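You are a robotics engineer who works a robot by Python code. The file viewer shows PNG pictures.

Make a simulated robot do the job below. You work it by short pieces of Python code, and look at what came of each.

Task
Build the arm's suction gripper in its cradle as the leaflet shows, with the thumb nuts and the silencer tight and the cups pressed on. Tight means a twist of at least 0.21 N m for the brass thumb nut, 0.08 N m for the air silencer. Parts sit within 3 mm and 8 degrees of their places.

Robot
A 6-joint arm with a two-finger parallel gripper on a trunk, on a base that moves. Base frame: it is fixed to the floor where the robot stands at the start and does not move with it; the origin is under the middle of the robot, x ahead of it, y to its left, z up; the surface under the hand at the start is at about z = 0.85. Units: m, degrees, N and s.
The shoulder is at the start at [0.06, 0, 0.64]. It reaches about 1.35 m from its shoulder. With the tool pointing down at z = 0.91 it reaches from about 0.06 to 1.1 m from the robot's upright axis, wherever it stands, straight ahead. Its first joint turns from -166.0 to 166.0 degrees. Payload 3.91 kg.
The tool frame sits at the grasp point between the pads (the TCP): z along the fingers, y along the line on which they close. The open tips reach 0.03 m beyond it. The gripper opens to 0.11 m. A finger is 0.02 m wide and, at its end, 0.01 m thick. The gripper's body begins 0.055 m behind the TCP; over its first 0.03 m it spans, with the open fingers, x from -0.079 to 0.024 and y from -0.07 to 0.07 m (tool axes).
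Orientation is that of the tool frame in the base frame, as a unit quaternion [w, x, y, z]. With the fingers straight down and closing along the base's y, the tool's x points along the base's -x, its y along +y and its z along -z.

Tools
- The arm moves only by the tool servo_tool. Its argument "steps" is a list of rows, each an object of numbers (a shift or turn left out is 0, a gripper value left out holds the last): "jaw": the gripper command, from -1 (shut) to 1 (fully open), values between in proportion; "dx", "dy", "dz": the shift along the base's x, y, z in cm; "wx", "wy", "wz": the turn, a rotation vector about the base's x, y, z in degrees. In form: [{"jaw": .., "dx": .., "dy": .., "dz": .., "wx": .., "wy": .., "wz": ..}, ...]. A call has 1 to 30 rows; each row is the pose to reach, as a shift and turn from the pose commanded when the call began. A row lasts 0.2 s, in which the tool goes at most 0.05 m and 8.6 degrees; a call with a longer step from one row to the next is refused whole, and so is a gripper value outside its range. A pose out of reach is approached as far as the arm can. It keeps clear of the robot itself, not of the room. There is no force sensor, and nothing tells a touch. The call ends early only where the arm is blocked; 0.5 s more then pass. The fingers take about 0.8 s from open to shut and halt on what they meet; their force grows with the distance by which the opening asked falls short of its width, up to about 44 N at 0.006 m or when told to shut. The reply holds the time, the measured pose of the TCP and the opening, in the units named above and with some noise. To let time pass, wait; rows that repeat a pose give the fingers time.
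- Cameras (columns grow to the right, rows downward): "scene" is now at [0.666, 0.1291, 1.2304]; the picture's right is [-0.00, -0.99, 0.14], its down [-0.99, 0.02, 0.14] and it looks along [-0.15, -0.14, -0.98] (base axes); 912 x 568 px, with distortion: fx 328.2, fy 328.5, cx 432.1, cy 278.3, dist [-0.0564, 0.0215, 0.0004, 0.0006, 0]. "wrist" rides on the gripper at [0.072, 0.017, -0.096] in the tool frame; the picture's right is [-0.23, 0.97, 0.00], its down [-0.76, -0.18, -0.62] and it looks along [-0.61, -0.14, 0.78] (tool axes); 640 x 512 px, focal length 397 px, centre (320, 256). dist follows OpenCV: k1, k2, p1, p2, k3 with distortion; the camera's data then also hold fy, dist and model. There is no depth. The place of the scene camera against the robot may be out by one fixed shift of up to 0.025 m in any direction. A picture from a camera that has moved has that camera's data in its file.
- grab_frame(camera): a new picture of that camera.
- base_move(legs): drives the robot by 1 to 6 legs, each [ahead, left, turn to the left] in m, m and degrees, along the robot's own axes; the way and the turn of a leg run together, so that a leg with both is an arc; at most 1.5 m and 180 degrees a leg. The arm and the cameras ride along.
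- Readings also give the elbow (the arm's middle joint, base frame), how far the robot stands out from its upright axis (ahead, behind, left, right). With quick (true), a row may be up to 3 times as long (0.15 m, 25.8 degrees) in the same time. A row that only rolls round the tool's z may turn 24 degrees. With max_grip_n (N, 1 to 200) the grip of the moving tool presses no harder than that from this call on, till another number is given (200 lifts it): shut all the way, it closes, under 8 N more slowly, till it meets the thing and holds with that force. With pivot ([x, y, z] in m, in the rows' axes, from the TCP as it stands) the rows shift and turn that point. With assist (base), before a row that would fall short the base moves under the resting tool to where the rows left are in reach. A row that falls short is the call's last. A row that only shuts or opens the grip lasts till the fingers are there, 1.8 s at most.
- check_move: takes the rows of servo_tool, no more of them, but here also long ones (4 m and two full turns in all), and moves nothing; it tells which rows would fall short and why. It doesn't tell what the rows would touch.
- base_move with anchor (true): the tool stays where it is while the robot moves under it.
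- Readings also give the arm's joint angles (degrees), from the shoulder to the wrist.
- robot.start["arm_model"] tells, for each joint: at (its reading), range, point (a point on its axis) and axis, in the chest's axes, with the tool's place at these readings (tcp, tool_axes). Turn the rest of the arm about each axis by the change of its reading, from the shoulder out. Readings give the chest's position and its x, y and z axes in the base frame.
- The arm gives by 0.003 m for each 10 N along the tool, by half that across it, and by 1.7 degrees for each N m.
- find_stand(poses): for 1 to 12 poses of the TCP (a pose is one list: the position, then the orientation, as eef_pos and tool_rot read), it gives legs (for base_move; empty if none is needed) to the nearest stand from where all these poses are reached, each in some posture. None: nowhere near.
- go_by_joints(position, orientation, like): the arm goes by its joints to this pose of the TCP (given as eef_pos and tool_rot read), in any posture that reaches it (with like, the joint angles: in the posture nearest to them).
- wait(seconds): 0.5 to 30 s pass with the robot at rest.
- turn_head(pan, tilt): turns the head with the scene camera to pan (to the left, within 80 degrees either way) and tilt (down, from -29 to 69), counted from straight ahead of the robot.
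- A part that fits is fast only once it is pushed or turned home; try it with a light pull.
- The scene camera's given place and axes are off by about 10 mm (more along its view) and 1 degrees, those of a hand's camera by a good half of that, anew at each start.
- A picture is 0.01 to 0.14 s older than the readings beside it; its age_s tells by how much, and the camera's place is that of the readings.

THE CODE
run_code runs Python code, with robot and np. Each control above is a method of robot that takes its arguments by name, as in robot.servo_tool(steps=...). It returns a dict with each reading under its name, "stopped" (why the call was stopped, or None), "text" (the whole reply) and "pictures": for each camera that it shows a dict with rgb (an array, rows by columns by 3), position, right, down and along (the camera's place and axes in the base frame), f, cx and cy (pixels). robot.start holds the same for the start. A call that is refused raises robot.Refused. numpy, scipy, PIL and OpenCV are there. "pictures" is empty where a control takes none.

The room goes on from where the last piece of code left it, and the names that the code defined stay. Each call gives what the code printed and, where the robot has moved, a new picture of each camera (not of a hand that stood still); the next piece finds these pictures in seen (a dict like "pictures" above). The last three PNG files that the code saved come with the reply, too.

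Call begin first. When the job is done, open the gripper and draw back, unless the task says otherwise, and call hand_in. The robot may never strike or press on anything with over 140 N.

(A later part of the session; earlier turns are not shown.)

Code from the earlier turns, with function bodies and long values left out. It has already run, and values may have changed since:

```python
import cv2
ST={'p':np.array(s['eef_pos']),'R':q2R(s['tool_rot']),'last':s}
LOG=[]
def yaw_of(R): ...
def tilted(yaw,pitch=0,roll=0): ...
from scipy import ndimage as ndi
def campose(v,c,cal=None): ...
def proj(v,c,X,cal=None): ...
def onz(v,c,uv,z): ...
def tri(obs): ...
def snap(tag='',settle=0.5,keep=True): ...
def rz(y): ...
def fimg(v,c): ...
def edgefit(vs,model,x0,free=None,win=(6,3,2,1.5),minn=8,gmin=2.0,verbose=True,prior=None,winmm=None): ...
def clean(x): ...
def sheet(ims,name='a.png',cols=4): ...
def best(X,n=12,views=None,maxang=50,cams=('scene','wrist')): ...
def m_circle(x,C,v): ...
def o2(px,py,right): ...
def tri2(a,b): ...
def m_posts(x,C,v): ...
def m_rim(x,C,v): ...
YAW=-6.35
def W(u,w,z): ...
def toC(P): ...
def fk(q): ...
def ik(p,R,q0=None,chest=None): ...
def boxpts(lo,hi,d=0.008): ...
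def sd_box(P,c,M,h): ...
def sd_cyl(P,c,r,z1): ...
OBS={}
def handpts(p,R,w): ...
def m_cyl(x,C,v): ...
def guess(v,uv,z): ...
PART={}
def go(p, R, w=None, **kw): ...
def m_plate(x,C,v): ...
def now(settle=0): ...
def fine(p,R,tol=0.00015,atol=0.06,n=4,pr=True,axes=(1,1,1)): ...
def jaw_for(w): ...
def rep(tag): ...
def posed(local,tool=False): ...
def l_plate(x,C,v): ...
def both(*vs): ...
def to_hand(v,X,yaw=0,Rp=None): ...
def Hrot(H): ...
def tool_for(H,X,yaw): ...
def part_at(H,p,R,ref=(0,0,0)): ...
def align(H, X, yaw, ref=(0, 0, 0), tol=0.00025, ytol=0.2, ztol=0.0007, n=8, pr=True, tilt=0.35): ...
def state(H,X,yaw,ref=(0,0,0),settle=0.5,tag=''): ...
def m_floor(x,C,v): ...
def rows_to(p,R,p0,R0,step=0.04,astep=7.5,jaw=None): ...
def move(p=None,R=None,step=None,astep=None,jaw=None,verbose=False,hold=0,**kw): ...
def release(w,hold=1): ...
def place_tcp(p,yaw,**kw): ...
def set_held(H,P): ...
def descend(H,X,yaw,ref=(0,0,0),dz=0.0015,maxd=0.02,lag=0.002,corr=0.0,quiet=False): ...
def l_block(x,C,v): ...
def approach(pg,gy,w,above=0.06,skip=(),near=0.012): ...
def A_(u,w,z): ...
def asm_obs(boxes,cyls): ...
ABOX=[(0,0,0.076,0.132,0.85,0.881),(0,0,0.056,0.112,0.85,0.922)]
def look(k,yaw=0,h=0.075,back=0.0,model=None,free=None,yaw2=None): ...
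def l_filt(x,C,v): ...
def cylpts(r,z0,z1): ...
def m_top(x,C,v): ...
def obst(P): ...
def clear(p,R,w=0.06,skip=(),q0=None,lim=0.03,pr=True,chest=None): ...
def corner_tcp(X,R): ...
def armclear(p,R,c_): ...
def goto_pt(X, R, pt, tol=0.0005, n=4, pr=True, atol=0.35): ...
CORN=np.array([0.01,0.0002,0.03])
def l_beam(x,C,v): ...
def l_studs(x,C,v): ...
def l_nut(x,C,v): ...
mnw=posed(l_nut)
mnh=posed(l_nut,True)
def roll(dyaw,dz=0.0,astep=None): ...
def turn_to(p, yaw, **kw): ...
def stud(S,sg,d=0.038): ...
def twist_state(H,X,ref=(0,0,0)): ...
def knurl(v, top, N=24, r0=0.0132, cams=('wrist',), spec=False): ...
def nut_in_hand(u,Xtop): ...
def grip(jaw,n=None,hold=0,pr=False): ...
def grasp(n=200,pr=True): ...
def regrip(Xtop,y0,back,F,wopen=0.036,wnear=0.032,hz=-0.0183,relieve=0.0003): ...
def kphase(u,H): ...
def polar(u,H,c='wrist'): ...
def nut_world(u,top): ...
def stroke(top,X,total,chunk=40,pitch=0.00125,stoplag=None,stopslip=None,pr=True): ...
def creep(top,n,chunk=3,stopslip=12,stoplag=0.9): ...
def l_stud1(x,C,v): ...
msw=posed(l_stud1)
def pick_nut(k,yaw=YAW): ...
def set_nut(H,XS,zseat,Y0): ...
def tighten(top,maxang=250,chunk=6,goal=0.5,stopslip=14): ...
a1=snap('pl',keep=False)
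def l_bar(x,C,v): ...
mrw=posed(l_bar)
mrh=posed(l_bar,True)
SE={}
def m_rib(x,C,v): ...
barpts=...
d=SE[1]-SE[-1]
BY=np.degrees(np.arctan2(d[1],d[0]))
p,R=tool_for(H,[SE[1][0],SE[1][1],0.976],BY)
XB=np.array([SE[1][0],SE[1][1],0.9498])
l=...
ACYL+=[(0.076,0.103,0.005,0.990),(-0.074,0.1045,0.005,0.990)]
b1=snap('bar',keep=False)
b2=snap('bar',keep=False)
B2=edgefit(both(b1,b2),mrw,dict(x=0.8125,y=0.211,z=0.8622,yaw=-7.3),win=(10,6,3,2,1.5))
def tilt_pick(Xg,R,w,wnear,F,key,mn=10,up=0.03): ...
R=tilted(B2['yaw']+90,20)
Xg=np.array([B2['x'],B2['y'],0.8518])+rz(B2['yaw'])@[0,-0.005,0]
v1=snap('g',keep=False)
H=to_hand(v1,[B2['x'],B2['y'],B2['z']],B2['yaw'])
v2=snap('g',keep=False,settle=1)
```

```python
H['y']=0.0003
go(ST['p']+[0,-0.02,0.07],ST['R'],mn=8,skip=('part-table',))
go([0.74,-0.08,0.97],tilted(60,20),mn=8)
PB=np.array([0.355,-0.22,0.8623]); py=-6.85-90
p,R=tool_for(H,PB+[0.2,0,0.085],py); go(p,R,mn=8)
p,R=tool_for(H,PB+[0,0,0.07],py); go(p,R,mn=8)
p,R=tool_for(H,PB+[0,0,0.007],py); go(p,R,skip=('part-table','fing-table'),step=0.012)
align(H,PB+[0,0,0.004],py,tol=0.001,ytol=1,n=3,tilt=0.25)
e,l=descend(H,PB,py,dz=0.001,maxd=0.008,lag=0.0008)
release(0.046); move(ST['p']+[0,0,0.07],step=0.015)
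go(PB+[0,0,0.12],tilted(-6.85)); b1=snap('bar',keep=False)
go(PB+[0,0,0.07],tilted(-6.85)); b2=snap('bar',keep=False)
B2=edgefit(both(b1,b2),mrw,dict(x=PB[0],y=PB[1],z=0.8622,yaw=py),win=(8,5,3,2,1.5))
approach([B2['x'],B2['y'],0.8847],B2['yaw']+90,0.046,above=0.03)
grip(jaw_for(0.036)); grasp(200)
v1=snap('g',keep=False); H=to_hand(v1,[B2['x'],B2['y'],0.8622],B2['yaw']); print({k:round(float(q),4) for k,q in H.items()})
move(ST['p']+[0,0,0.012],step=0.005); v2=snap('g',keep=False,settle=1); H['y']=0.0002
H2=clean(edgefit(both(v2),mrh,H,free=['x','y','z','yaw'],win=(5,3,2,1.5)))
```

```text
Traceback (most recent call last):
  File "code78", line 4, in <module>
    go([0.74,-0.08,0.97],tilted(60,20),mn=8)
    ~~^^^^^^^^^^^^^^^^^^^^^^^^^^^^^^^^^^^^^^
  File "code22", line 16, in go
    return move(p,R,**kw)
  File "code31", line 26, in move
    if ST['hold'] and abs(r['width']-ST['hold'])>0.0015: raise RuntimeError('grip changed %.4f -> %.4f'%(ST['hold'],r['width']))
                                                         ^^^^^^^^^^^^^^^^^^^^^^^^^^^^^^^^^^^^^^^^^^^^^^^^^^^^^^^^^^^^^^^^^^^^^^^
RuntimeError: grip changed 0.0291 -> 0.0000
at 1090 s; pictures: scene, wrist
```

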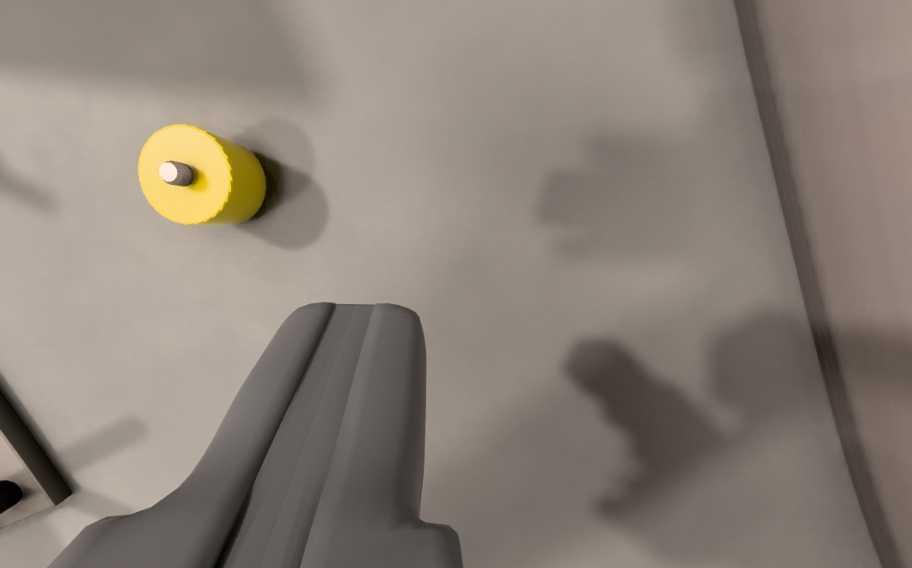

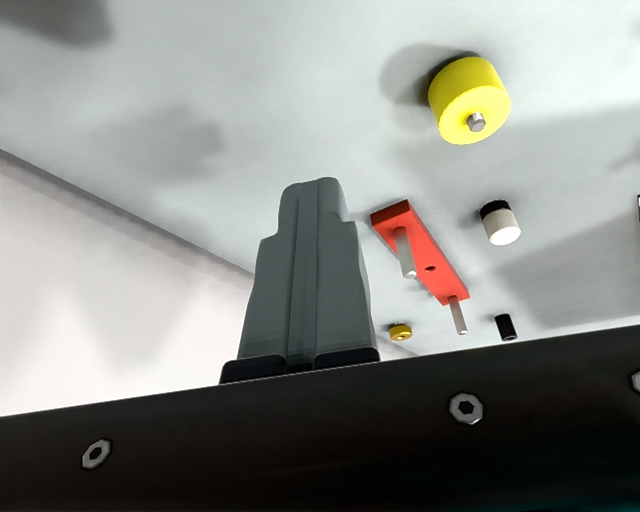

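```python
for r in LOG[-7:]: print(r['time_s'],r['eef_pos'],r['width'],r['stopped'],r['joint angles'])
print(LOG[-1]['text'])
ST['hold']=None
go([0.76,0.02,1.0],tilted(82.7,20),jaw=jaw_for(0.09),mn=10); b1=snap('bar',keep=False)
go([0.79,0.12,0.99],tilted(82.7,20),mn=10); b2=snap('bar',keep=False)
```

```text
1081.2 [0.8127, 0.2041, 0.8835] 0.0291 None [-23.8, 37.8, 0.0, 56.8, 17.8, 75.4, -61.9]
1081.7 [0.8127, 0.2041, 0.8834] 0.0291 None [-23.8, 37.8, 0.0, 56.8, 17.9, 75.3, -61.9]
1082.2 [0.8127, 0.2041, 0.8834] 0.0291 None [-23.8, 37.8, 0.0, 56.8, 17.9, 75.3, -61.9]
1083.4 [0.812, 0.2048, 0.8964] 0.0291 None [-23.8, 37.8, 0.0, 55.5, 17.7, 76.7, -61.4]
1084.4 [0.8121, 0.2048, 0.8963] 0.0291 None [-23.8, 37.8, 0.0, 55.4, 17.7, 76.7, -61.4]
1085.9 [0.8125, 0.1841, 0.9662] 0.0291 None [-22.7, 37.6, 0.0, 48.5, 17.5, 83.8, -60.4]
1090.1 [0.7392, -0.0803, 0.9688] 0.0 None [-8.0, 18.2, 0.0, 78.9, 16.9, 71.0, -55.8]
time_s: 1090.1
eef_pos: [0.7392, -0.0803, 0.9688]
tool_rot: [0.149, -0.49, 0.854, 0.089]
width: 0.0
joint angles: [-8.0, 18.2, 0.0, 78.9, 16.9, 71.0, -55.8]
elbow: [0.1581, -0.2192, 1.1864]
joints allow a turn about the tool's z of: [220.0, -110.0]
robot x, y, heading: [-0.129, -0.2546, -0.1]
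stands out: [0.935, 0.305, 0.305, 0.305]
chest position: [-0.0684, -0.2492, 0.6396]
chest axes: [[1.0, -0.0013, -0.0046], [0.0013, 1.0, -0.0005], [0.0046, 0.0005, 1.0]]
head pan, tilt: [0.0, 29.0]
at 1094 s; pictures: scene, wrist
```

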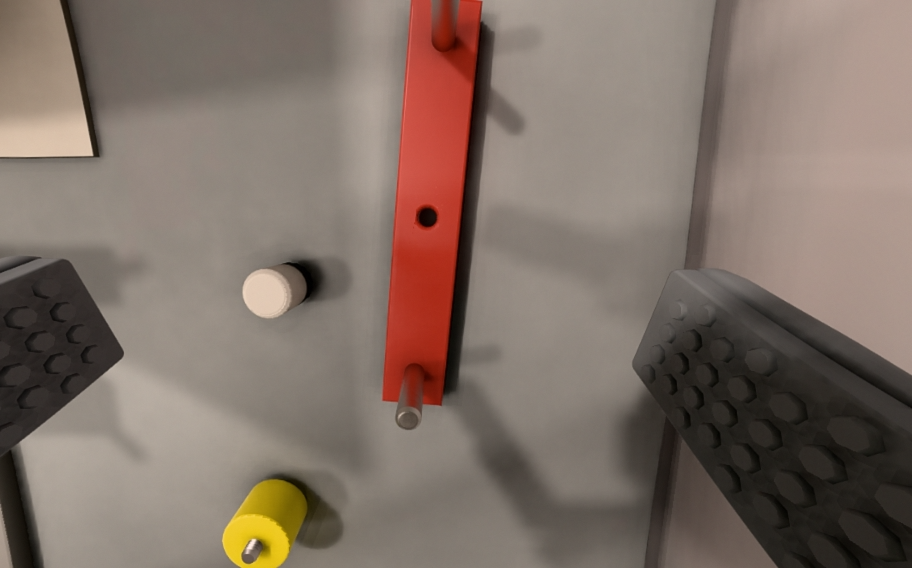

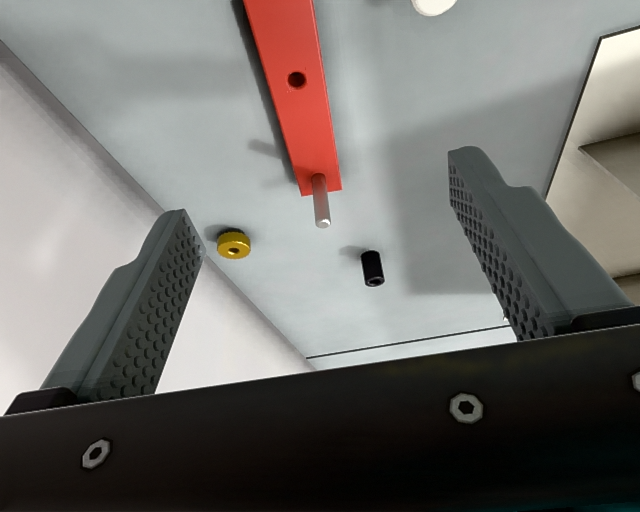

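```python
c,e=tri([(b2,'scene',(427,216)),(b2,'wrist',(297,79))]); p1=onz(b2,'scene',np.array([408.,419]),0.902); d=c-p1
B2=edgefit(both(b1,b2),mrw,dict(x=c[0],y=c[1],z=0.8622,yaw=np.degrees(np.arctan2(d[1],d[0]))-90),win=(8,5,3,2,1.5))
for k in ('sil','yel','slD','nutD'):
    f=clean(PART[k]); print(k,round(f['x'],4),round(f['y'],4),end=' '); g=edgefit(both(b1,b2),m_cyl,f,free=['x','y','z']); PART[k]=g
R=tilted(B2['yaw']+90,18); Xg=np.array([B2['x'],B2['y'],0.8516])+rz(B2['yaw'])@[0,-0.005,0]
tilt_pick(Xg,R,0.046,0.036,200,'bar2')
grip(jaw_for(0.036)); grasp(200)
v1=snap('g',keep=False); H=to_hand(v1,[B2['x'],B2['y'],B2['z']],B2['yaw']); H['y']=0.0003; set_held(H,barpts)
move(ST['p']+[0,0,0.007],step=0.004)
PB=np.array([0.77,-0.13,0.8623]); py=-6.85
for a_ in (0.33,0.66,1.0):
    p,R=tool_for(H,np.array([B2['x'],B2['y'],0.8623])*(1-a_)+PB*a_+[0,0,0.008],B2['yaw']*(1-a_)+py*a_); go(p,R,skip=('part-table','fing-table'),step=0.012,mn=8)
    v2=snap('g',keep=False); edgefit(both(v2),mrh,H,free=['x','y','z','tx'],win=(5,3,2,1.5))
e,l=descend(H,PB,py,dz=0.001,maxd=0.012,lag=0.001)
release(0.046); move(ST['p']+[0,0,0.07],step=0.015)
```

```text
views 4 n 373 med 0.32 x=800.87(0.03) y=146.27(0.06) z=862.43(0.08) yaw=-11.63(0.03)
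sil 0.7285 0.1221 views 4 n 130 med 0.23 x=728.45(0.04) y=122.03(0.04) z=875.76(0.07)
yel 0.6975 -0.0021 views 2 n 75 med 0.18 x=697.24(0.09) y=-2.39(0.07) z=877.76(0.15)
slD 0.8117 0.3554 views 2 n 114 med 0.25 x=812.35(0.32) y=360.34(1.82) z=876.94(0.87)
nutD 0.9104 0.2689 views 2 n 115 med 0.19 x=910.30(0.37) y=268.81(0.63) z=864.40(0.42)
goto 1 err mm [-0.18 -0.32  0.22] deg [-0.09 -0.26 -0.04] cmd-act [0.3  0.35 0.65]
goto 0 err mm [-0.48 -0.42  0.12] deg [-0.09 -0.26 -0.03] cmd-act [0.   0.25 0.55]
goto 1 err mm [ 0.42 -0.72  0.42] deg [-0.09 -0.26 -0.04] cmd-act [0.33 0.44 0.47]
holding 0.0293
views 2 n 106 med 0.37 x=-2.39(0.06) y=0.21(0.04) z=-21.21(0.07) tx=-18.09(0.05)
views 2 n 103 med 0.32 x=-2.37(0.05) y=0.21(0.04) z=-21.25(0.06) tx=-18.08(0.05)
views 2 n 98 med 0.3 x=-2.43(0.04) y=0.31(0.03) z=-21.16(0.05) tx=-18.10(0.04)
start part-goal [-0.76  0.09  8.13] deg [-0.12  0.28 -0.14] cmd-act [ 0.66 -0.13 -0.14] w 0.0293
(-0.8 0.6 7.0|-0.1) (-1.0 0.1 5.9|-0.2) (-0.1 -0.6 4.9|-0.2) (-0.2 -0.1 3.8|-0.3) (-0.5 -0.1 2.6|-0.5) (-0.6 -0.6 1.6|-0.5) (-0.7 -0.1 0.5|-0.6) (-0.8 -0.7 0.2|0.1) (0.1 -0.4 0.2|1.1)
tilt [ 0.07  0.18 -0.17] w 0.0293
at 1124 s; pictures: scene, wrist
```

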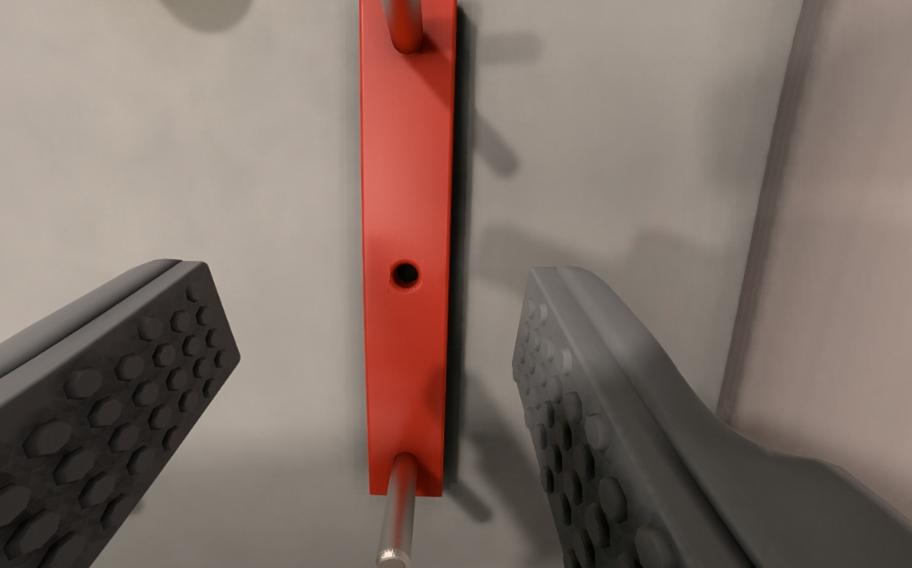

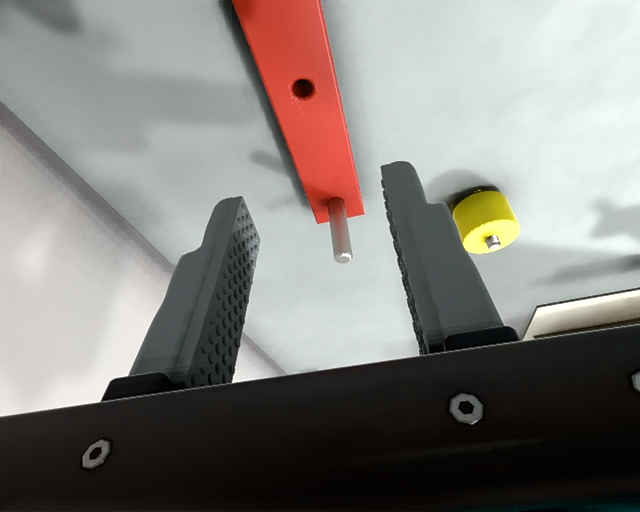

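```python
b1=snap('bar',keep=False)
go(PB+[0,0,0.08],tilted(py+90)); b2=snap('bar',keep=False)
B2=edgefit(both(b1,b2),mrw,dict(x=PB[0],y=PB[1],z=0.8622,yaw=py),win=(8,5,3,2,1.5))
approach([B2['x'],B2['y'],0.8847],B2['yaw']+90,0.046,above=0.03)
grip(jaw_for(0.036)); grasp(200)
v1=snap('g',keep=False); H=to_hand(v1,[B2['x'],B2['y'],0.8622],B2['yaw']); print({k:round(float(q),4) for k,q in H.items()})
move(ST['p']+[0,0,0.01],step=0.005); v2=snap('g',keep=False,settle=1); H['y']=0.0002
H2=clean(edgefit(both(v2),mrh,H,free=['x','y','z','yaw'],win=(5,3,2,1.5))); set_held(H,barpts)
go(ST['p']+[-0.02,0.005,0.033],ST['R'],step=0.01,skip=('part-table','fing-table'))
p,R=tool_for(H,W(0.24,-0.115,0.91),BY-180); go(p,R,step=0.012,astep=4)
v2=snap('g',keep=False); edgefit(both(v2),mrh,H,free=['x','y','z','yaw'],win=(5,3,2,1.5))
p,R=tool_for(H,W(0.19,-0.104,0.982),BY-180); go(p,R,step=0.012)
p,R=tool_for(H,[SE[-1][0],SE[-1][1],0.981],BY-180); go(p,R,step=0.012)
v=snap(keep=False)
```

```text
views 4 n 337 med 0.31 x=770.35(0.03) y=-130.08(0.05) z=862.37(0.05) yaw=-7.01(0.03)
align 1 err mm [ 0.07 -0.26  0.66] deg [-0.22  0.2   0.14] cmd-act [ 0.66 -0.27  0.77]
align 2 err mm [ 0.4   0.07 -0.26] deg [ 0.26 -0.41  0.14] cmd-act [0.25 0.13 0.3 ]
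holding 0.0296
{'x': -0.0001, 'y': -0.0007, 'z': -0.0223, 'tx': 0.3565, 'ty': -0.0013, 'yaw': -89.8735}
views 2 n 76 med 0.41 x=-0.31(0.09) y=-0.12(0.03) z=-22.66(0.05) yaw=-89.92(0.05)
views 2 n 69 med 0.37 x=-0.35(0.13) y=0.31(0.04) z=-22.40(0.08) yaw=-89.87(0.05)
min clear {'part-asm': 11, 'fing-asm': 19}
at 1151 s; pictures: scene, wrist
```

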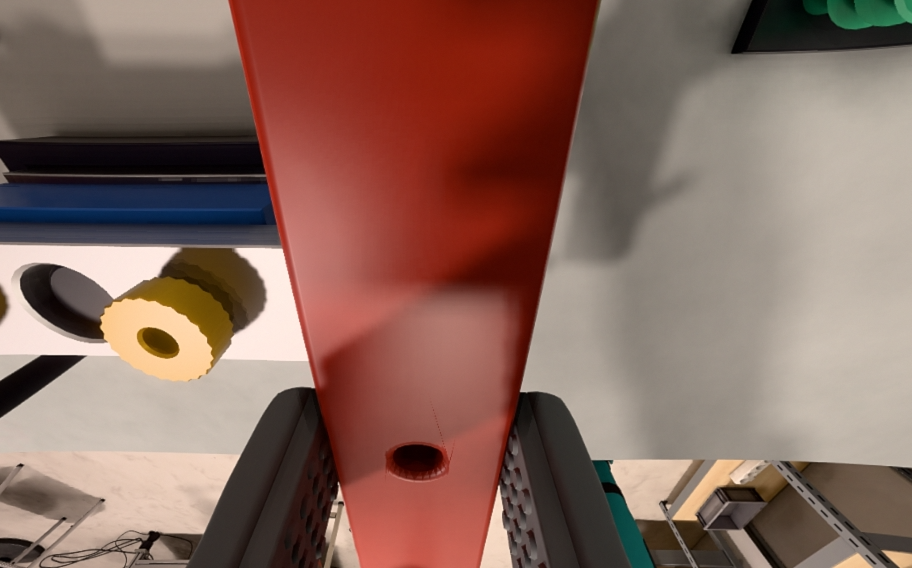

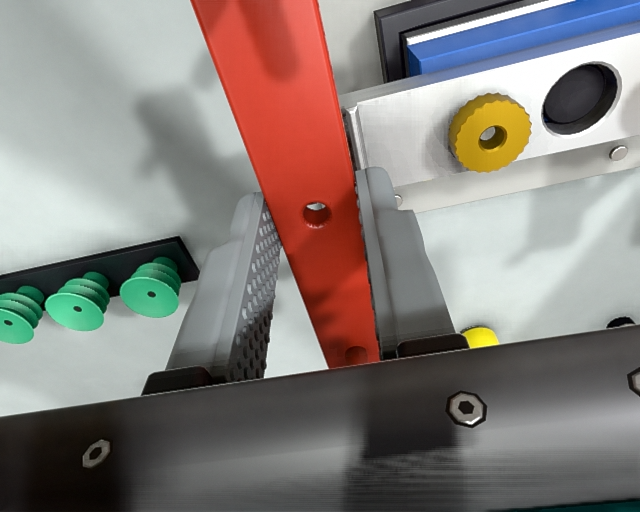

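```python
H2=edgefit(both(v),mrh,H,free=['x','y','z','yaw'],win=(5,3,2,1.5))
print('inner nut',toC(nut_world(v,W(0,-0.038,0.953)))*1000,'earlier',toC(nut_world(a1,W(0,-0.038,0.953)))*1000)
H.update(x=-0.00025,y=0.0002,z=-0.0225,yaw=-89.9)
move(ST['p']-[0,0,0.005],step=0.003)
align(H,[SE[-1][0],SE[-1][1],0.972],BY-180,ref=(0,0,-0.012),ytol=0.25)
XB=np.array([SE[-1][0],SE[-1][1],0.9498])
e,l=descend(H,XB,BY-180,ref=(0,0,-0.012),dz=0.0015,maxd=0.0075,lag=0.0015)
if l<0.0015: e,l=descend(H,XB,BY-180,ref=(0,0,-0.012),dz=0.0015,maxd=0.02,lag=0.002,corr=0.4)
```

```text
views 2 n 76 med 0.47 x=-0.41(0.12) y=0.14(0.04) z=-22.43(0.07) yaw=-90.06(0.06)
inner nut [ -0.1865 -37.9235 952.8373] earlier [ -0.1221 -37.9488 953.0645]
align 3 err mm [-0.16 -0.23  0.69] deg [-0.14  0.01  0.12] cmd-act [0.71 0.01 0.54]
start part-goal [ 0.16  0.23 21.51] deg [ 0.14 -0.01 -0.12] cmd-act [0.71 0.01 0.54] w 0.0296
(-0.0 -0.1 20.7|0.7) (-0.0 0.6 18.9|0.4) (0.1 0.2 16.9|-0.1) (-0.0 -0.1 16.0|0.5) (0.1 0.0 14.1|0.1)
tilt [ 0.14 -0.01 -0.12] w 0.0296
start part-goal [ 0.06  0.03 14.1 ] deg [ 0.14 -0.01 -0.12] cmd-act [0.81 0.21 0.44] w 0.0296
(0.7 -0.1 12.6|-0.0) (0.4 0.0 11.0|-0.1) (0.3 -0.3 10.2|0.6) (0.1 0.1 8.2|0.1) (-0.1 0.5 6.6|0.0) (0.8 0.0 5.5|0.4) (-0.4 -0.1 3.7|0.1) (0.2 -0.2 2.2|0.1) (0.2 0.4 1.1|0.5) (-0.0 0.2 0.1|1.0) (-0.0 0.2 -0.0|2.4)
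tilt [ 0.33 -0.05 -0.13] w 0.0296
at 1173 s; pictures: scene, wrist
```

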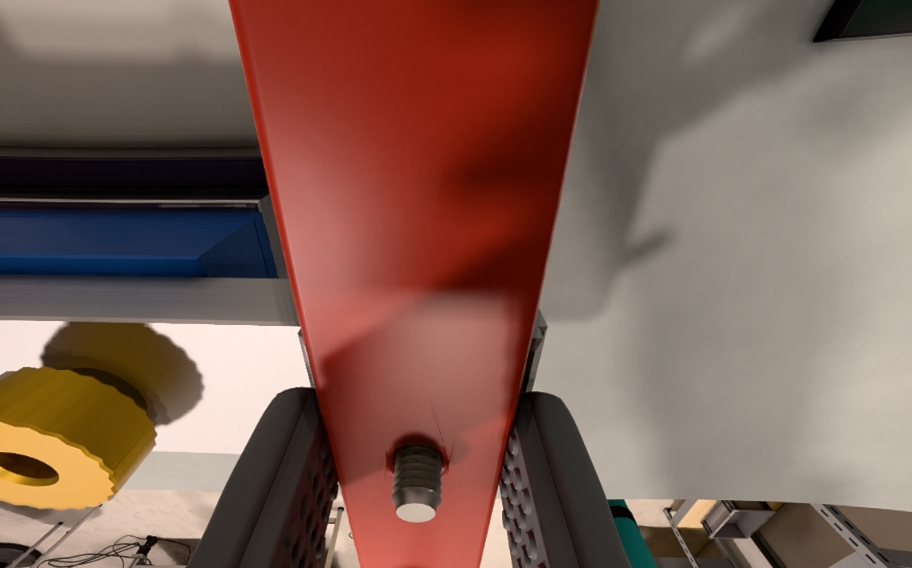

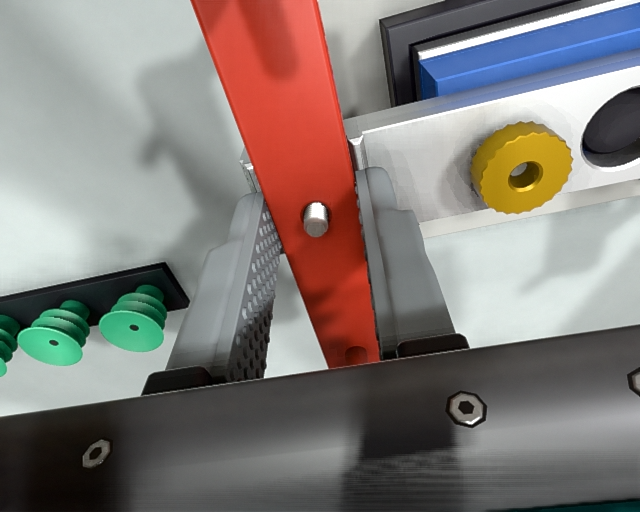

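```python
move(ST['p']+[0,0,0.002]); release(0.04)
ABOX.append((-0.0006,-0.104,0.182,0.03,0.9378,0.950)); ACYL+=[(0.0744,-0.105,0.005,0.990),(-0.0756,-0.1035,0.005,0.990)]; asm_obs(ABOX,ACYL)
move(ST['p']+[0,0,0.06],step=0.015); a1=snap('pl',keep=False)
go(W(0,-0.09,1.04),tilted(-70)); a2=snap('pl',keep=False)
X=SE[-1]; f=edgefit(both(a1,a2),msw,dict(x=X[0],y=X[1],z=X[2],yaw=0,h=0.007),free=['x','y','z'],win=(8,4,2,1.5)); print(X); SE[-1]=np.array([f['x'],f['y'],f['z']])
go([0.6,-0.2,1.04],tilted(-96))
clear([0.7795,-0.3655,0.8833],tilted(-96),0.04,skip=('nutC',),lim=0.05)
go([0.77,-0.36,0.96],tilted(-96))
H=pick_nut('nutC',-96)
```

```text
views 4 n 123 med 0.19 x=447.18(0.03) y=-62.46(0.02) z=958.05(0.06)
[ 0.4471 -0.0624  0.9579]
clear {'fing-table': 3, 'body-wall': 37, 'arm-wall': 37} q [ 8. 27.  0. 74. -0. 79. 88.] 
nutC [ 0.7803 -0.366   0.8652]
align 4 err mm [-0.46  0.08  0.03] deg [-0.04 -0.02 -0.08] cmd-act [0.53 0.36 0.68]
align 2 err mm [ 0.54 -0.32  0.43] deg [-0.04 -0.01 -0.08] cmd-act [ 1.34 -0.28  1.19]
holding 0.027
views 2 n 115 med 0.46 x=-0.45(0.07) y=0.22(0.06) z=-19.18(0.06)
at 1202 s; pictures: scene, wrist
```

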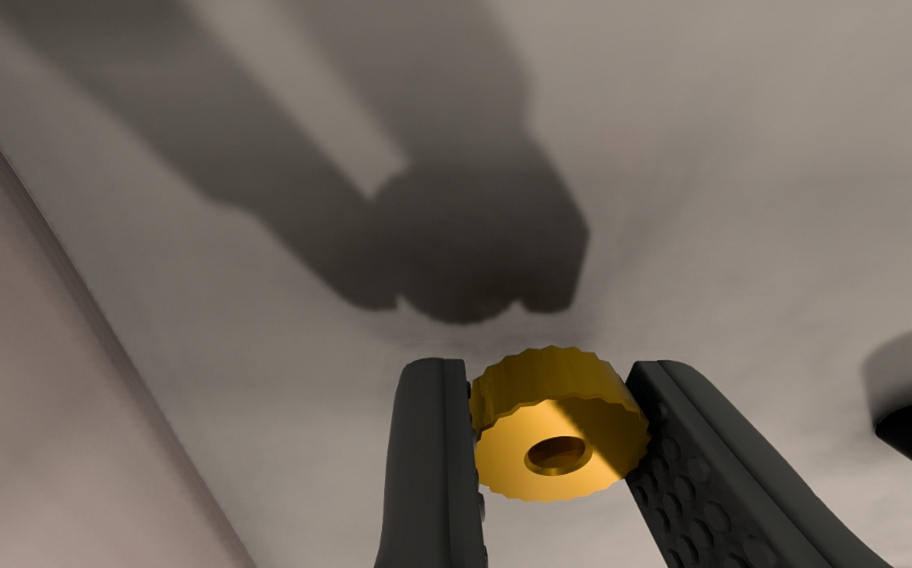

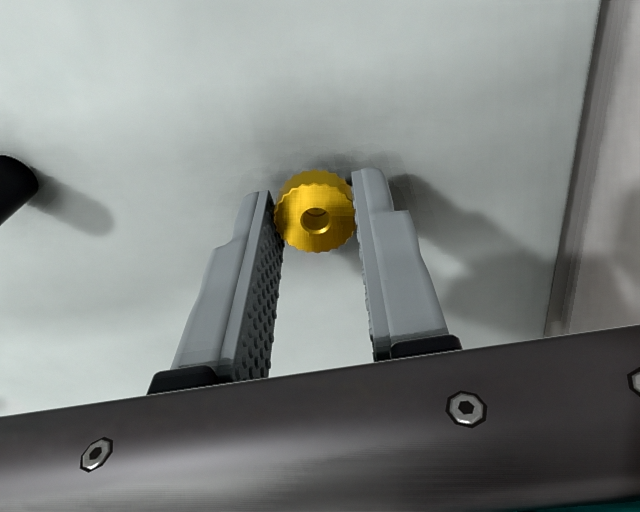

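```python
XS=SE[-1]; Y0=160; sk=('part-table','fing-table')
go([0.74,-0.24,0.90],ST['R'],skip=sk,step=0.014)
go([0.67,-0.11,0.90],ST['R'],skip=sk,step=0.014)
turn_to([0.67,-0.11,0.91],Y0,skip=sk)
go([0.66,-0.11,1.02],tilted(Y0),step=0.014)
go([XS[0]+0.05,XS[1]-0.05,1.02],tilted(Y0),step=0.014)
go([XS[0],XS[1],1.01],tilted(Y0),step=0.014)
for yw in range(160,-125,-35): print(yw,clear([XS[0],XS[1],0.983],tilted(yw),0.036,skip=('fing-asm','part-asm'),pr=False),end=' ')
v=snap(keep=False); H=clean(edgefit(both(v),mnh,H,free=['x','y','z'],win=(6,3,2,1.5)))
XN=np.array([XS[0],XS[1],0.9499+0.015])
top=set_nut(H,XS,0.9499,Y0)
```

```text
min clear {'fing-asm': 10}
min clear {'fing-asm': 19, 'part-asm': 20}
160 {'body-asm': 24} 125 {} 90 {} 55 {} 20 {'body-asm': 25} -15 {'body-asm': 24} -50 {} -85 {} -120 {} views 2 n 116 med 0.44 x=-0.53(0.04) y=0.04(0.04) z=-18.97(0.06)
min clear {'fing-asm': 14, 'part-asm': 11}
align 4 err mm [-0.02  0.01  0.35] deg [ 0.04 -0.24  0.07] cmd-act [ 0.51 -0.57  0.47]
start part-goal [ 0.13 -0.01  9.8 ] deg [-0.04  0.24 -0.07] cmd-act [ 0.41 -0.57  0.47] w 0.027
(-0.3 -0.0 9.5|0.7) (-0.6 -0.0 8.1|0.3) (-0.3 -0.4 7.4|0.6) (0.0 -0.3 5.5|-0.3) (0.1 -0.2 5.4|0.6) (-0.0 -0.2 5.4|1.6)
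tilt [-0.02  0.17 -0.07] w 0.027
at 1239 s; pictures: scene, wrist
```

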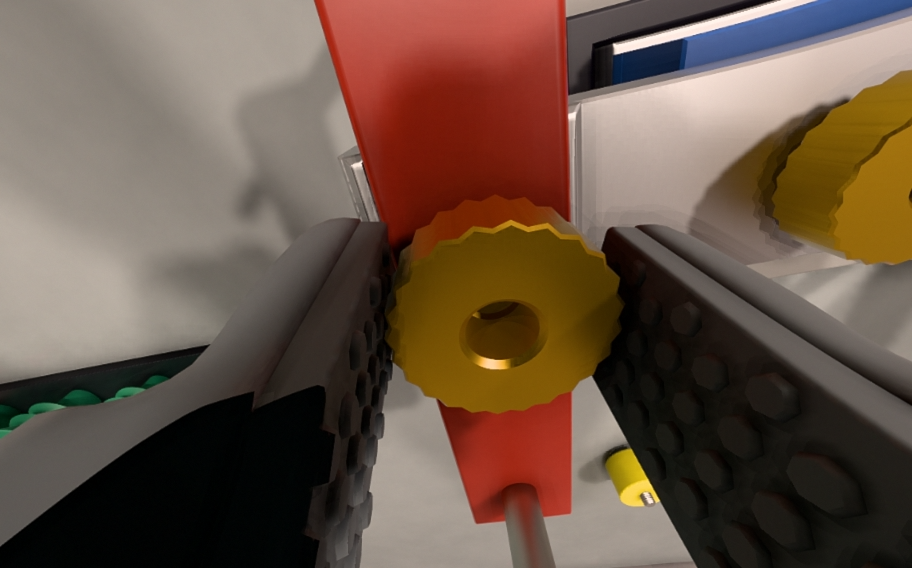

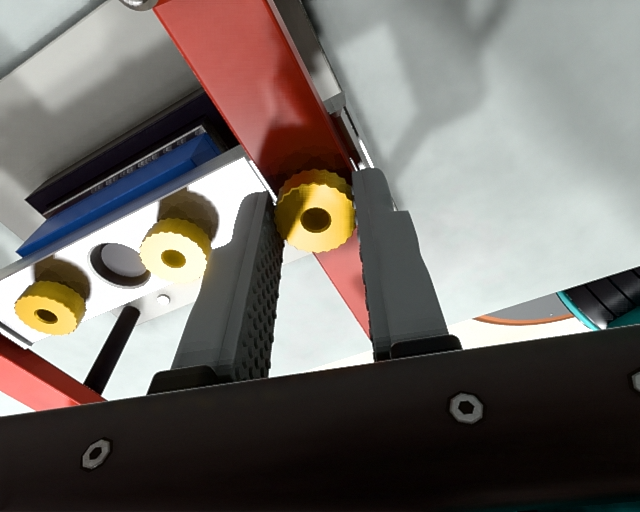

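```python
def knurl(v,top,N=24,r0=0.0132,cams=('wrist',),spec=False):
    tot=0; S_=0
    for c in cams:
        a=np.radians(np.arange(0,360,1.0)); rr=np.linspace(r0-0.0007,r0+0.0009,7)
        P=np.array(top)+np.stack([np.cos(a)[:,None]*rr,np.sin(a)[:,None]*rr,np.zeros((360,7))],-1)
        uv=proj(v,c,P).astype(np.float32); im=cv2.remap(v[c]['rgb'].astype(np.float32),uv[...,0],uv[...,1],cv2.INTER_CUBIC)
        y=((im[...,1]-im[...,2])/(im.sum(-1)+30)).mean(1); C,_=campose(v,c); ac=np.arctan2(C[1]-top[1],C[0]-top[0])
        wgt=np.clip(-np.cos(a-ac)-0.3,0,1); y=(y-ndi.uniform_filter1d(y,int(round(360/N)),mode='wrap'))*wgt
        S_=S_+np.abs(np.fft.rfft(y)); tot+=(y*np.exp(1j*N*a)).sum()
    if spec: return S_
    return (np.degrees(np.angle(tot))/N)%(360/N),abs(tot)
top,slip,lags,done=stroke(top,XN,280,93.4)
assert top[2]-XN[2]<0.0049
for k in range(4):
    u=regrip(top,Y0,280,25,relieve=0.0015 if k==0 else 0.0003)
    top,slip,lags,done=stroke(top,XN,280,140)
```

```text
66:(z4.75 dz-1.2 lag-0.07 s0.4) -27:(z4.37 dz-1.1 lag-0.05 s-0.1) -120:(z4.15 dz-1.1 lag-0.28 s0.6) xy [-0.1 -0.3] inhand -0.2 0.4 -19.2 w 0.0266
19:(z3.48 dz0.1 lag-0.12 s0.5) -120:(z3.20 dz0.1 lag-0.13 s-0.6) xy [ 0.3 -0.1] inhand -0.2 0.4 -18.3 w 0.0268
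19:(z2.60 dz0.2 lag-0.09 s-0.6) -120:(z2.08 dz0.2 lag-0.36 s-1.1) xy [ 0.4 -0.5] inhand 0.6 0.3 -18.4 w 0.0264
19:(z1.66 dz0.3 lag0.04 s1.1) -120:(z1.25 dz0.4 lag-0.30 s6.8) xy [ 0.8 -0.5] inhand -0.7 0.3 -18.4 w 0.0267
19:(z0.58 dz0.9 lag0.02 s0.2) -120:(z0.30 dz0.8 lag-0.28 s0.5) xy [ 0.9 -0.5] inhand -0.0 0.2 -18.6 w 0.0271
at 1324 s; pictures: scene, wrist
```

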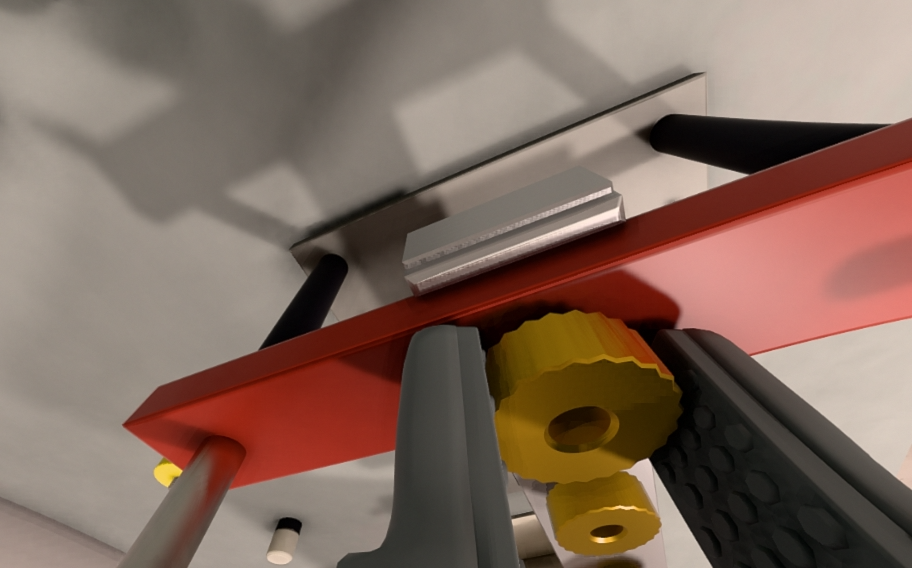

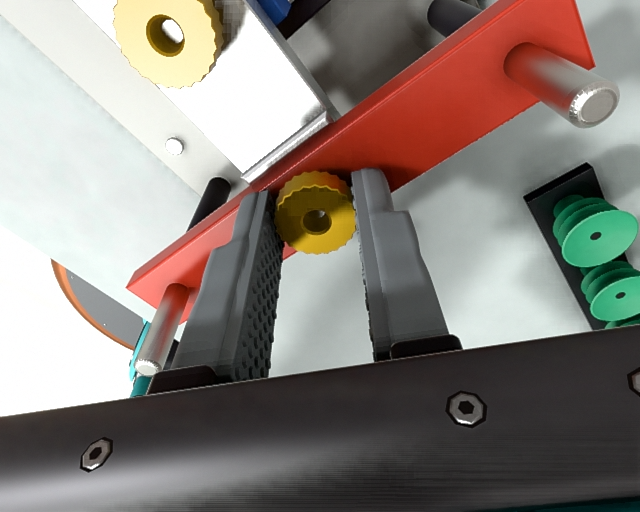

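```python
u=regrip(top,Y0,280,200)
top,lags,why=tighten(top)
y=yaw_of(ST['R']); u=regrip(top,y+70,70,200)
top,lags,why=tighten(top,maxang=60,chunk=4,stopslip=12)
```

```text
153:-0.22/s-0 147:-0.06/s0 141:-0.14/s-0 135:-0.15/s1 129:-0.31/s1 123:-0.23/s0 117:-0.19/s-0 111:-0.21/s-0 105:-0.09/s-0 99:0.11/s-0 93:0.08/s-0 87:0.09/s-1 81:-0.06/s0 75:0.22/s0 70:0.38/s0 63:0.15/s0 57:0.14/s1 51:0.09/s1 45:0.18/s1 40:0.35/s1 33:0.20/s3 27:0.06/s9 21:-0.02/s14 15:0.09/s20 z -0.08 slip
81:-0.01/s4 77:-0.14/s8 73:-0.07/s12 70:0.39/s15 66:0.30/s16 z -0.14 slip
at 1372 s; pictures: scene, wrist
```

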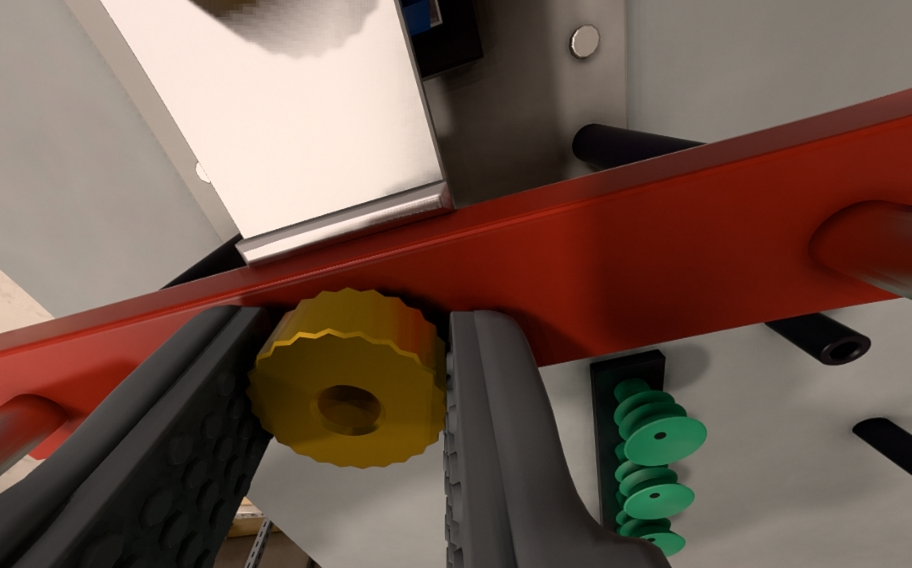

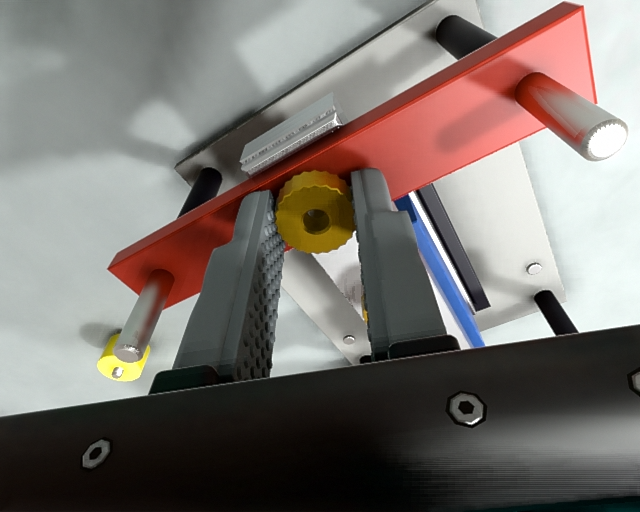

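```python
top,slip,lags=creep(top,26,chunk=3,stopslip=34)
```

```text
63:(lag0.48 s0.5 w26.4) 60:(lag0.45 s0.8 w26.4) 57:(lag0.42 s1.6 w26.4) 54:(lag0.70 s1.7 w26.4) 51:(lag0.43 s2.3 w26.5) 48:(lag0.51 s4.0 w26.5) 45:(lag0.39 s6.5 w26.7) 42:(lag0.34 s9.5 w26.9) 38:(lag0.20 s12.4 w26.9) 35:(lag-0.02 s14.3 w26.9) 32:(lag0.17 s16.9 w26.5) 29:(lag-0.01 s19.8 w26.4) 26:(lag0.04 s22.7 w26.2) 23:(lag0.18 s26.1 w26.5) 21:(lag0.26 s28.3 w26.5) 18:(lag0.33 s29.9 w26.4) 15:(lag0.50 s32.0 w26.5) 12:(lag0.26 s34.6 w26.7) z -0.12
at 1391 s; pictures: scene, wrist
```

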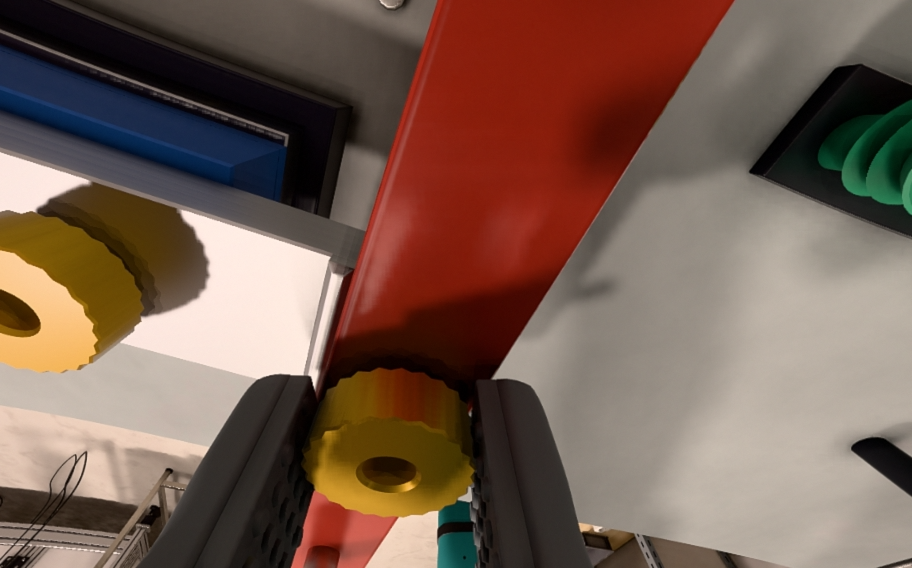

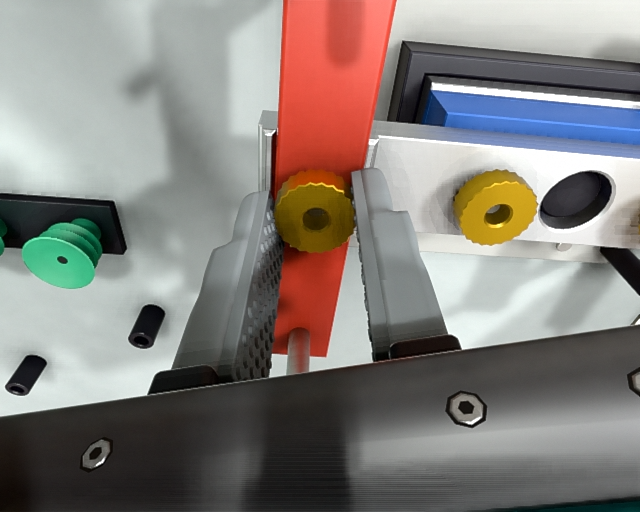

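```python
release(0.036); move(ST['p']+[0,0,0.06],step=0.015)
ACYL.append((0,-0.104,0.014,0.9655)); asm_obs(ABOX,ACYL)
go([0.62,-0.06,1.05],tilted(20,20))
XD=np.array([0.9104,0.2689,0.8545])
for yw in (10,18,25,32):
    for pit in (44,48,52):
        R=tilted(yw,pit); o=clear(corner_tcp(XD-rz(yw)@[0.001,0,0],R),R,0.038,skip=('fing-table','fing-nutD'),lim=0.03,pr=False,q0=[-30,30,0,80,-10,30,10]); print(yw,pit,o)
for yw,pit in ((72,45),(78,42),(72,40),(65,45)):
    R=tilted(yw,pit); print('slD',yw,pit,end=' '); clear(corner_tcp([0.8117,0.3554,0.860],R),R,0.034,skip=('fing-table','fing-slD'),lim=0.035,q0=[-30,30,0,70,30,50,-60])
```

```text
10 44 {'fing-wall': 16, 'body-wall': 7, 'body-table': 26, 'arm-table': 28, 'arm-leaflet': -7, 'arm-asm': 16}
10 48 {'fing-wall': 17, 'body-wall': 14, 'body-table': 16, 'arm-leaflet': -8, 'arm-asm': 11}
10 52 {'fing-wall': 18, 'body-wall': 21, 'body-table': 6, 'arm-leaflet': -9, 'arm-asm': 4}
18 44 {'fing-wall': 13, 'body-wall': 3, 'body-table': 26, 'arm-leaflet': 9, 'arm-asm': 22}
18 48 {'fing-wall': 14, 'body-wall': 10, 'body-table': 16, 'arm-leaflet': 9, 'arm-asm': 16}
18 52 {'fing-wall': 15, 'body-wall': 17, 'body-table': 6, 'arm-leaflet': 10, 'arm-asm': 9}
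25 44 {'fing-wall': 10, 'body-wall': 0, 'body-table': 26, 'arm-table': 30, 'arm-leaflet': 24, 'arm-asm': 28}
25 48 {'fing-wall': 11, 'body-wall': 7, 'body-table': 16, 'arm-leaflet': 26, 'arm-asm': 23}
25 52 {'fing-wall': 12, 'body-wall': 13, 'body-table': 6, 'arm-leaflet': 28, 'arm-asm': 16}
32 44 {'fing-wall': 8, 'body-wall': -2, 'body-table': 26, 'arm-table': 27}
32 48 {'fing-wall': 9, 'body-wall': 4, 'body-table': 16}
32 52 {'fing-wall': 10, 'body-wall': 10, 'body-table': 6, 'arm-asm': 27}
slD 72 45 clear {'body-table': 29, 'arm-table': 33, 'arm-leaflet': 20, 'arm-asm': 29} q [-29.  38.   0.  62.  39.  51. -60.] 
slD 78 42 clear {'arm-table': 20, 'arm-leaflet': 23, 'arm-asm': 28} q [-28.  40.   0.  57.  37.  58. -63.] 
slD 72 40 clear {'arm-table': 27, 'arm-leaflet': 10, 'arm-asm': 31} q [-29.  39.   0.  58.  32.  56. -55.] 
slD 65 45 clear {'body-table': 29, 'arm-leaflet': 8, 'arm-asm': 26} q [-30.  36.   0.  64.  35.  46. -53.]
at 1395 s; pictures: scene, wrist
```

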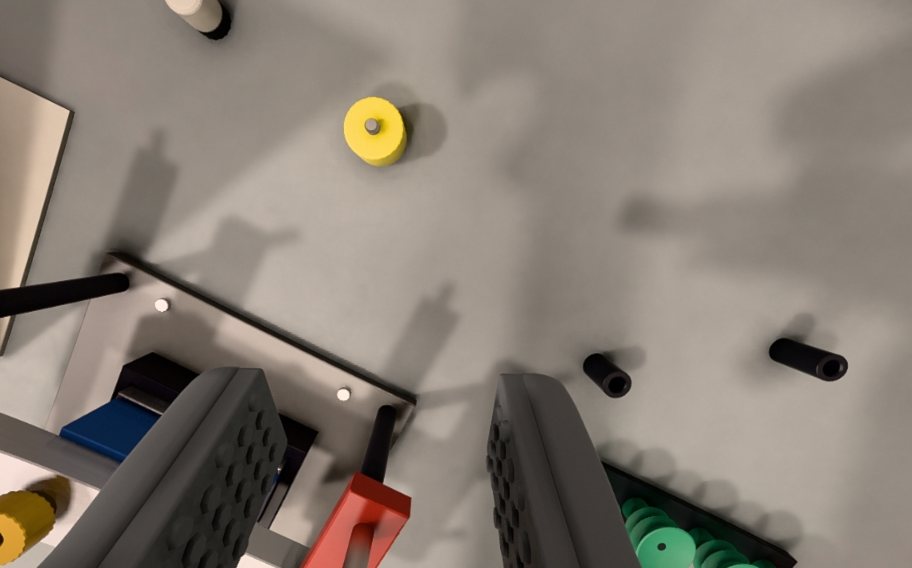

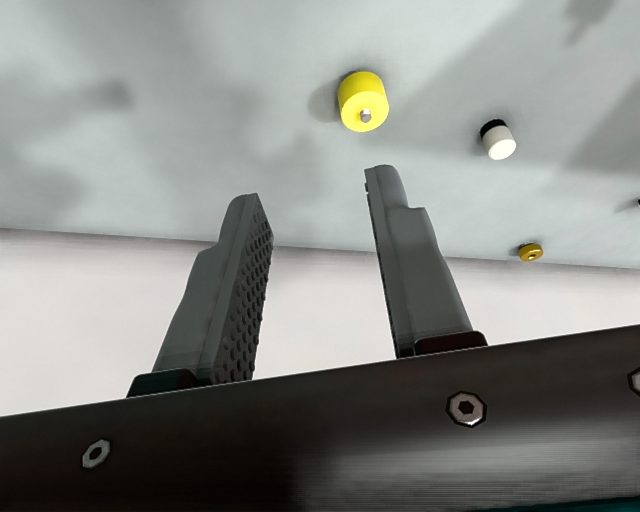

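```python
RN=tilted(22,49)
go([0.74,0.02,1.02],RN,mn=12,jaw=jaw_for(0.04))
go([0.84,0.18,0.96],RN,mn=12); b1=snap('nutD',keep=False)
go([0.875,0.25,0.915],RN,mn=10,step=0.015); b2=snap('nutD',keep=False)
f=edgefit(both(b1,b2),mnw,dict(x=0.9104,y=0.2689,z=0.865,yaw=0),free=['x','y'],win=(8,4,2,1.5))
print(ST['last']['joint angles'])
```

```text
min clear {'arm-leaflet': 13}
views 4 n 232 med 0.34 x=910.41(0.04) y=268.63(0.06)
[-29.0, 33.2, 0.0, 67.4, -10.1, 30.8, 13.4]
at 1402 s; pictures: scene, wrist
```

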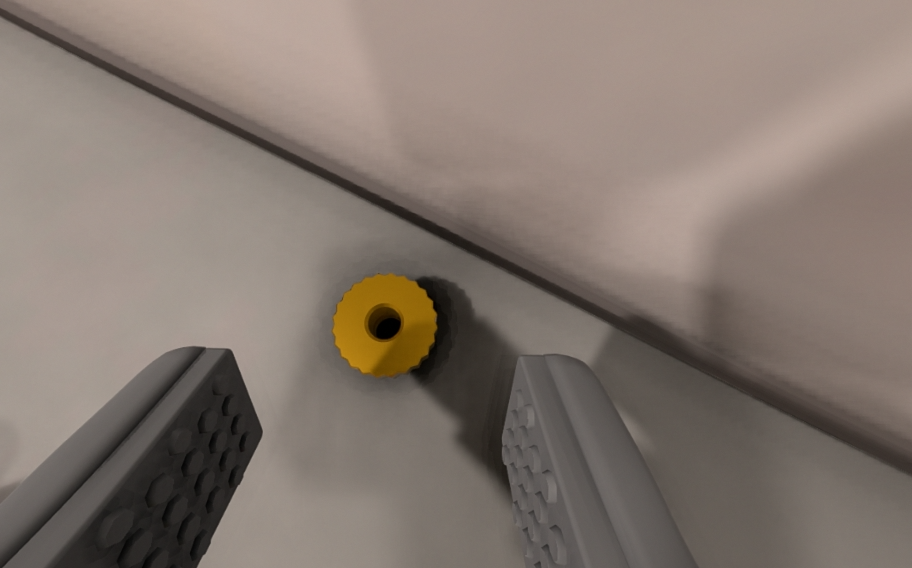

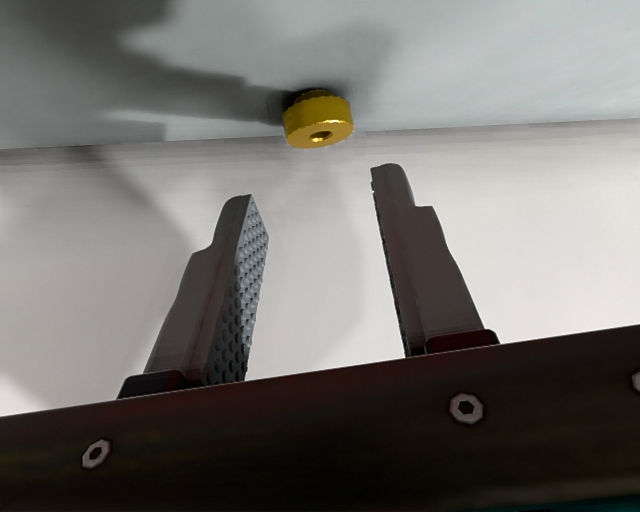

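```python
XD=np.array([f['x'],f['y'],0.865]); Xg=np.array([XD[0],XD[1],0.8527])-rz(22)@[0.003,0,0]
tilt_pick(Xg,RN,0.038,0.032,25,'nutD',mn=7,up=0.022)
grip(jaw_for(0.032)); grasp(30); OBS.pop('nutD')
v1=snap('g',keep=False); H=to_hand(v1,XD,22); H['y']=0.0002; set_held(H,cylpts(0.0135,-0.015,0))
move(ST['p']+[-0.006,-0.002,0.006],step=0.004)
v2=snap('g',keep=False); H2=edgefit(both(v2),mnh,H,free=['x','y','z','ty'],win=(6,3,2,1.5)); print({k:round(float(q),4) for k,q in H.items()})
```

```text
min clear {'fing-wall': 14, 'body-wall': 11, 'arm-leaflet': 15}
goto 2 err mm [0.36 0.15 0.54] deg [-0.09 -0.25  0.11] cmd-act [0.65 0.85 1.13]
min clear {'fing-wall': 14, 'body-wall': 11, 'arm-leaflet': 17}
goto 0 err mm [ 0.05 -0.05 -0.26] deg [-0.09 -0.24  0.12] cmd-act [0.35 0.65 0.34]
goto 1 err mm [-0.74  0.25 -0.76] deg [-0.09 -0.24  0.11] cmd-act [0.21 1.1  0.07]
holding 0.0263
views 2 n 116 med 0.21 x=0.42(0.02) y=0.17(0.02) z=-24.21(0.02) ty=48.64(0.13)
{'x': 0.0005, 'y': 0.0002, 'z': -0.0242, 'tx': 0.0115, 'ty': 48.6546, 'yaw': 0.1553}
at 1414 s; pictures: scene, wrist
```

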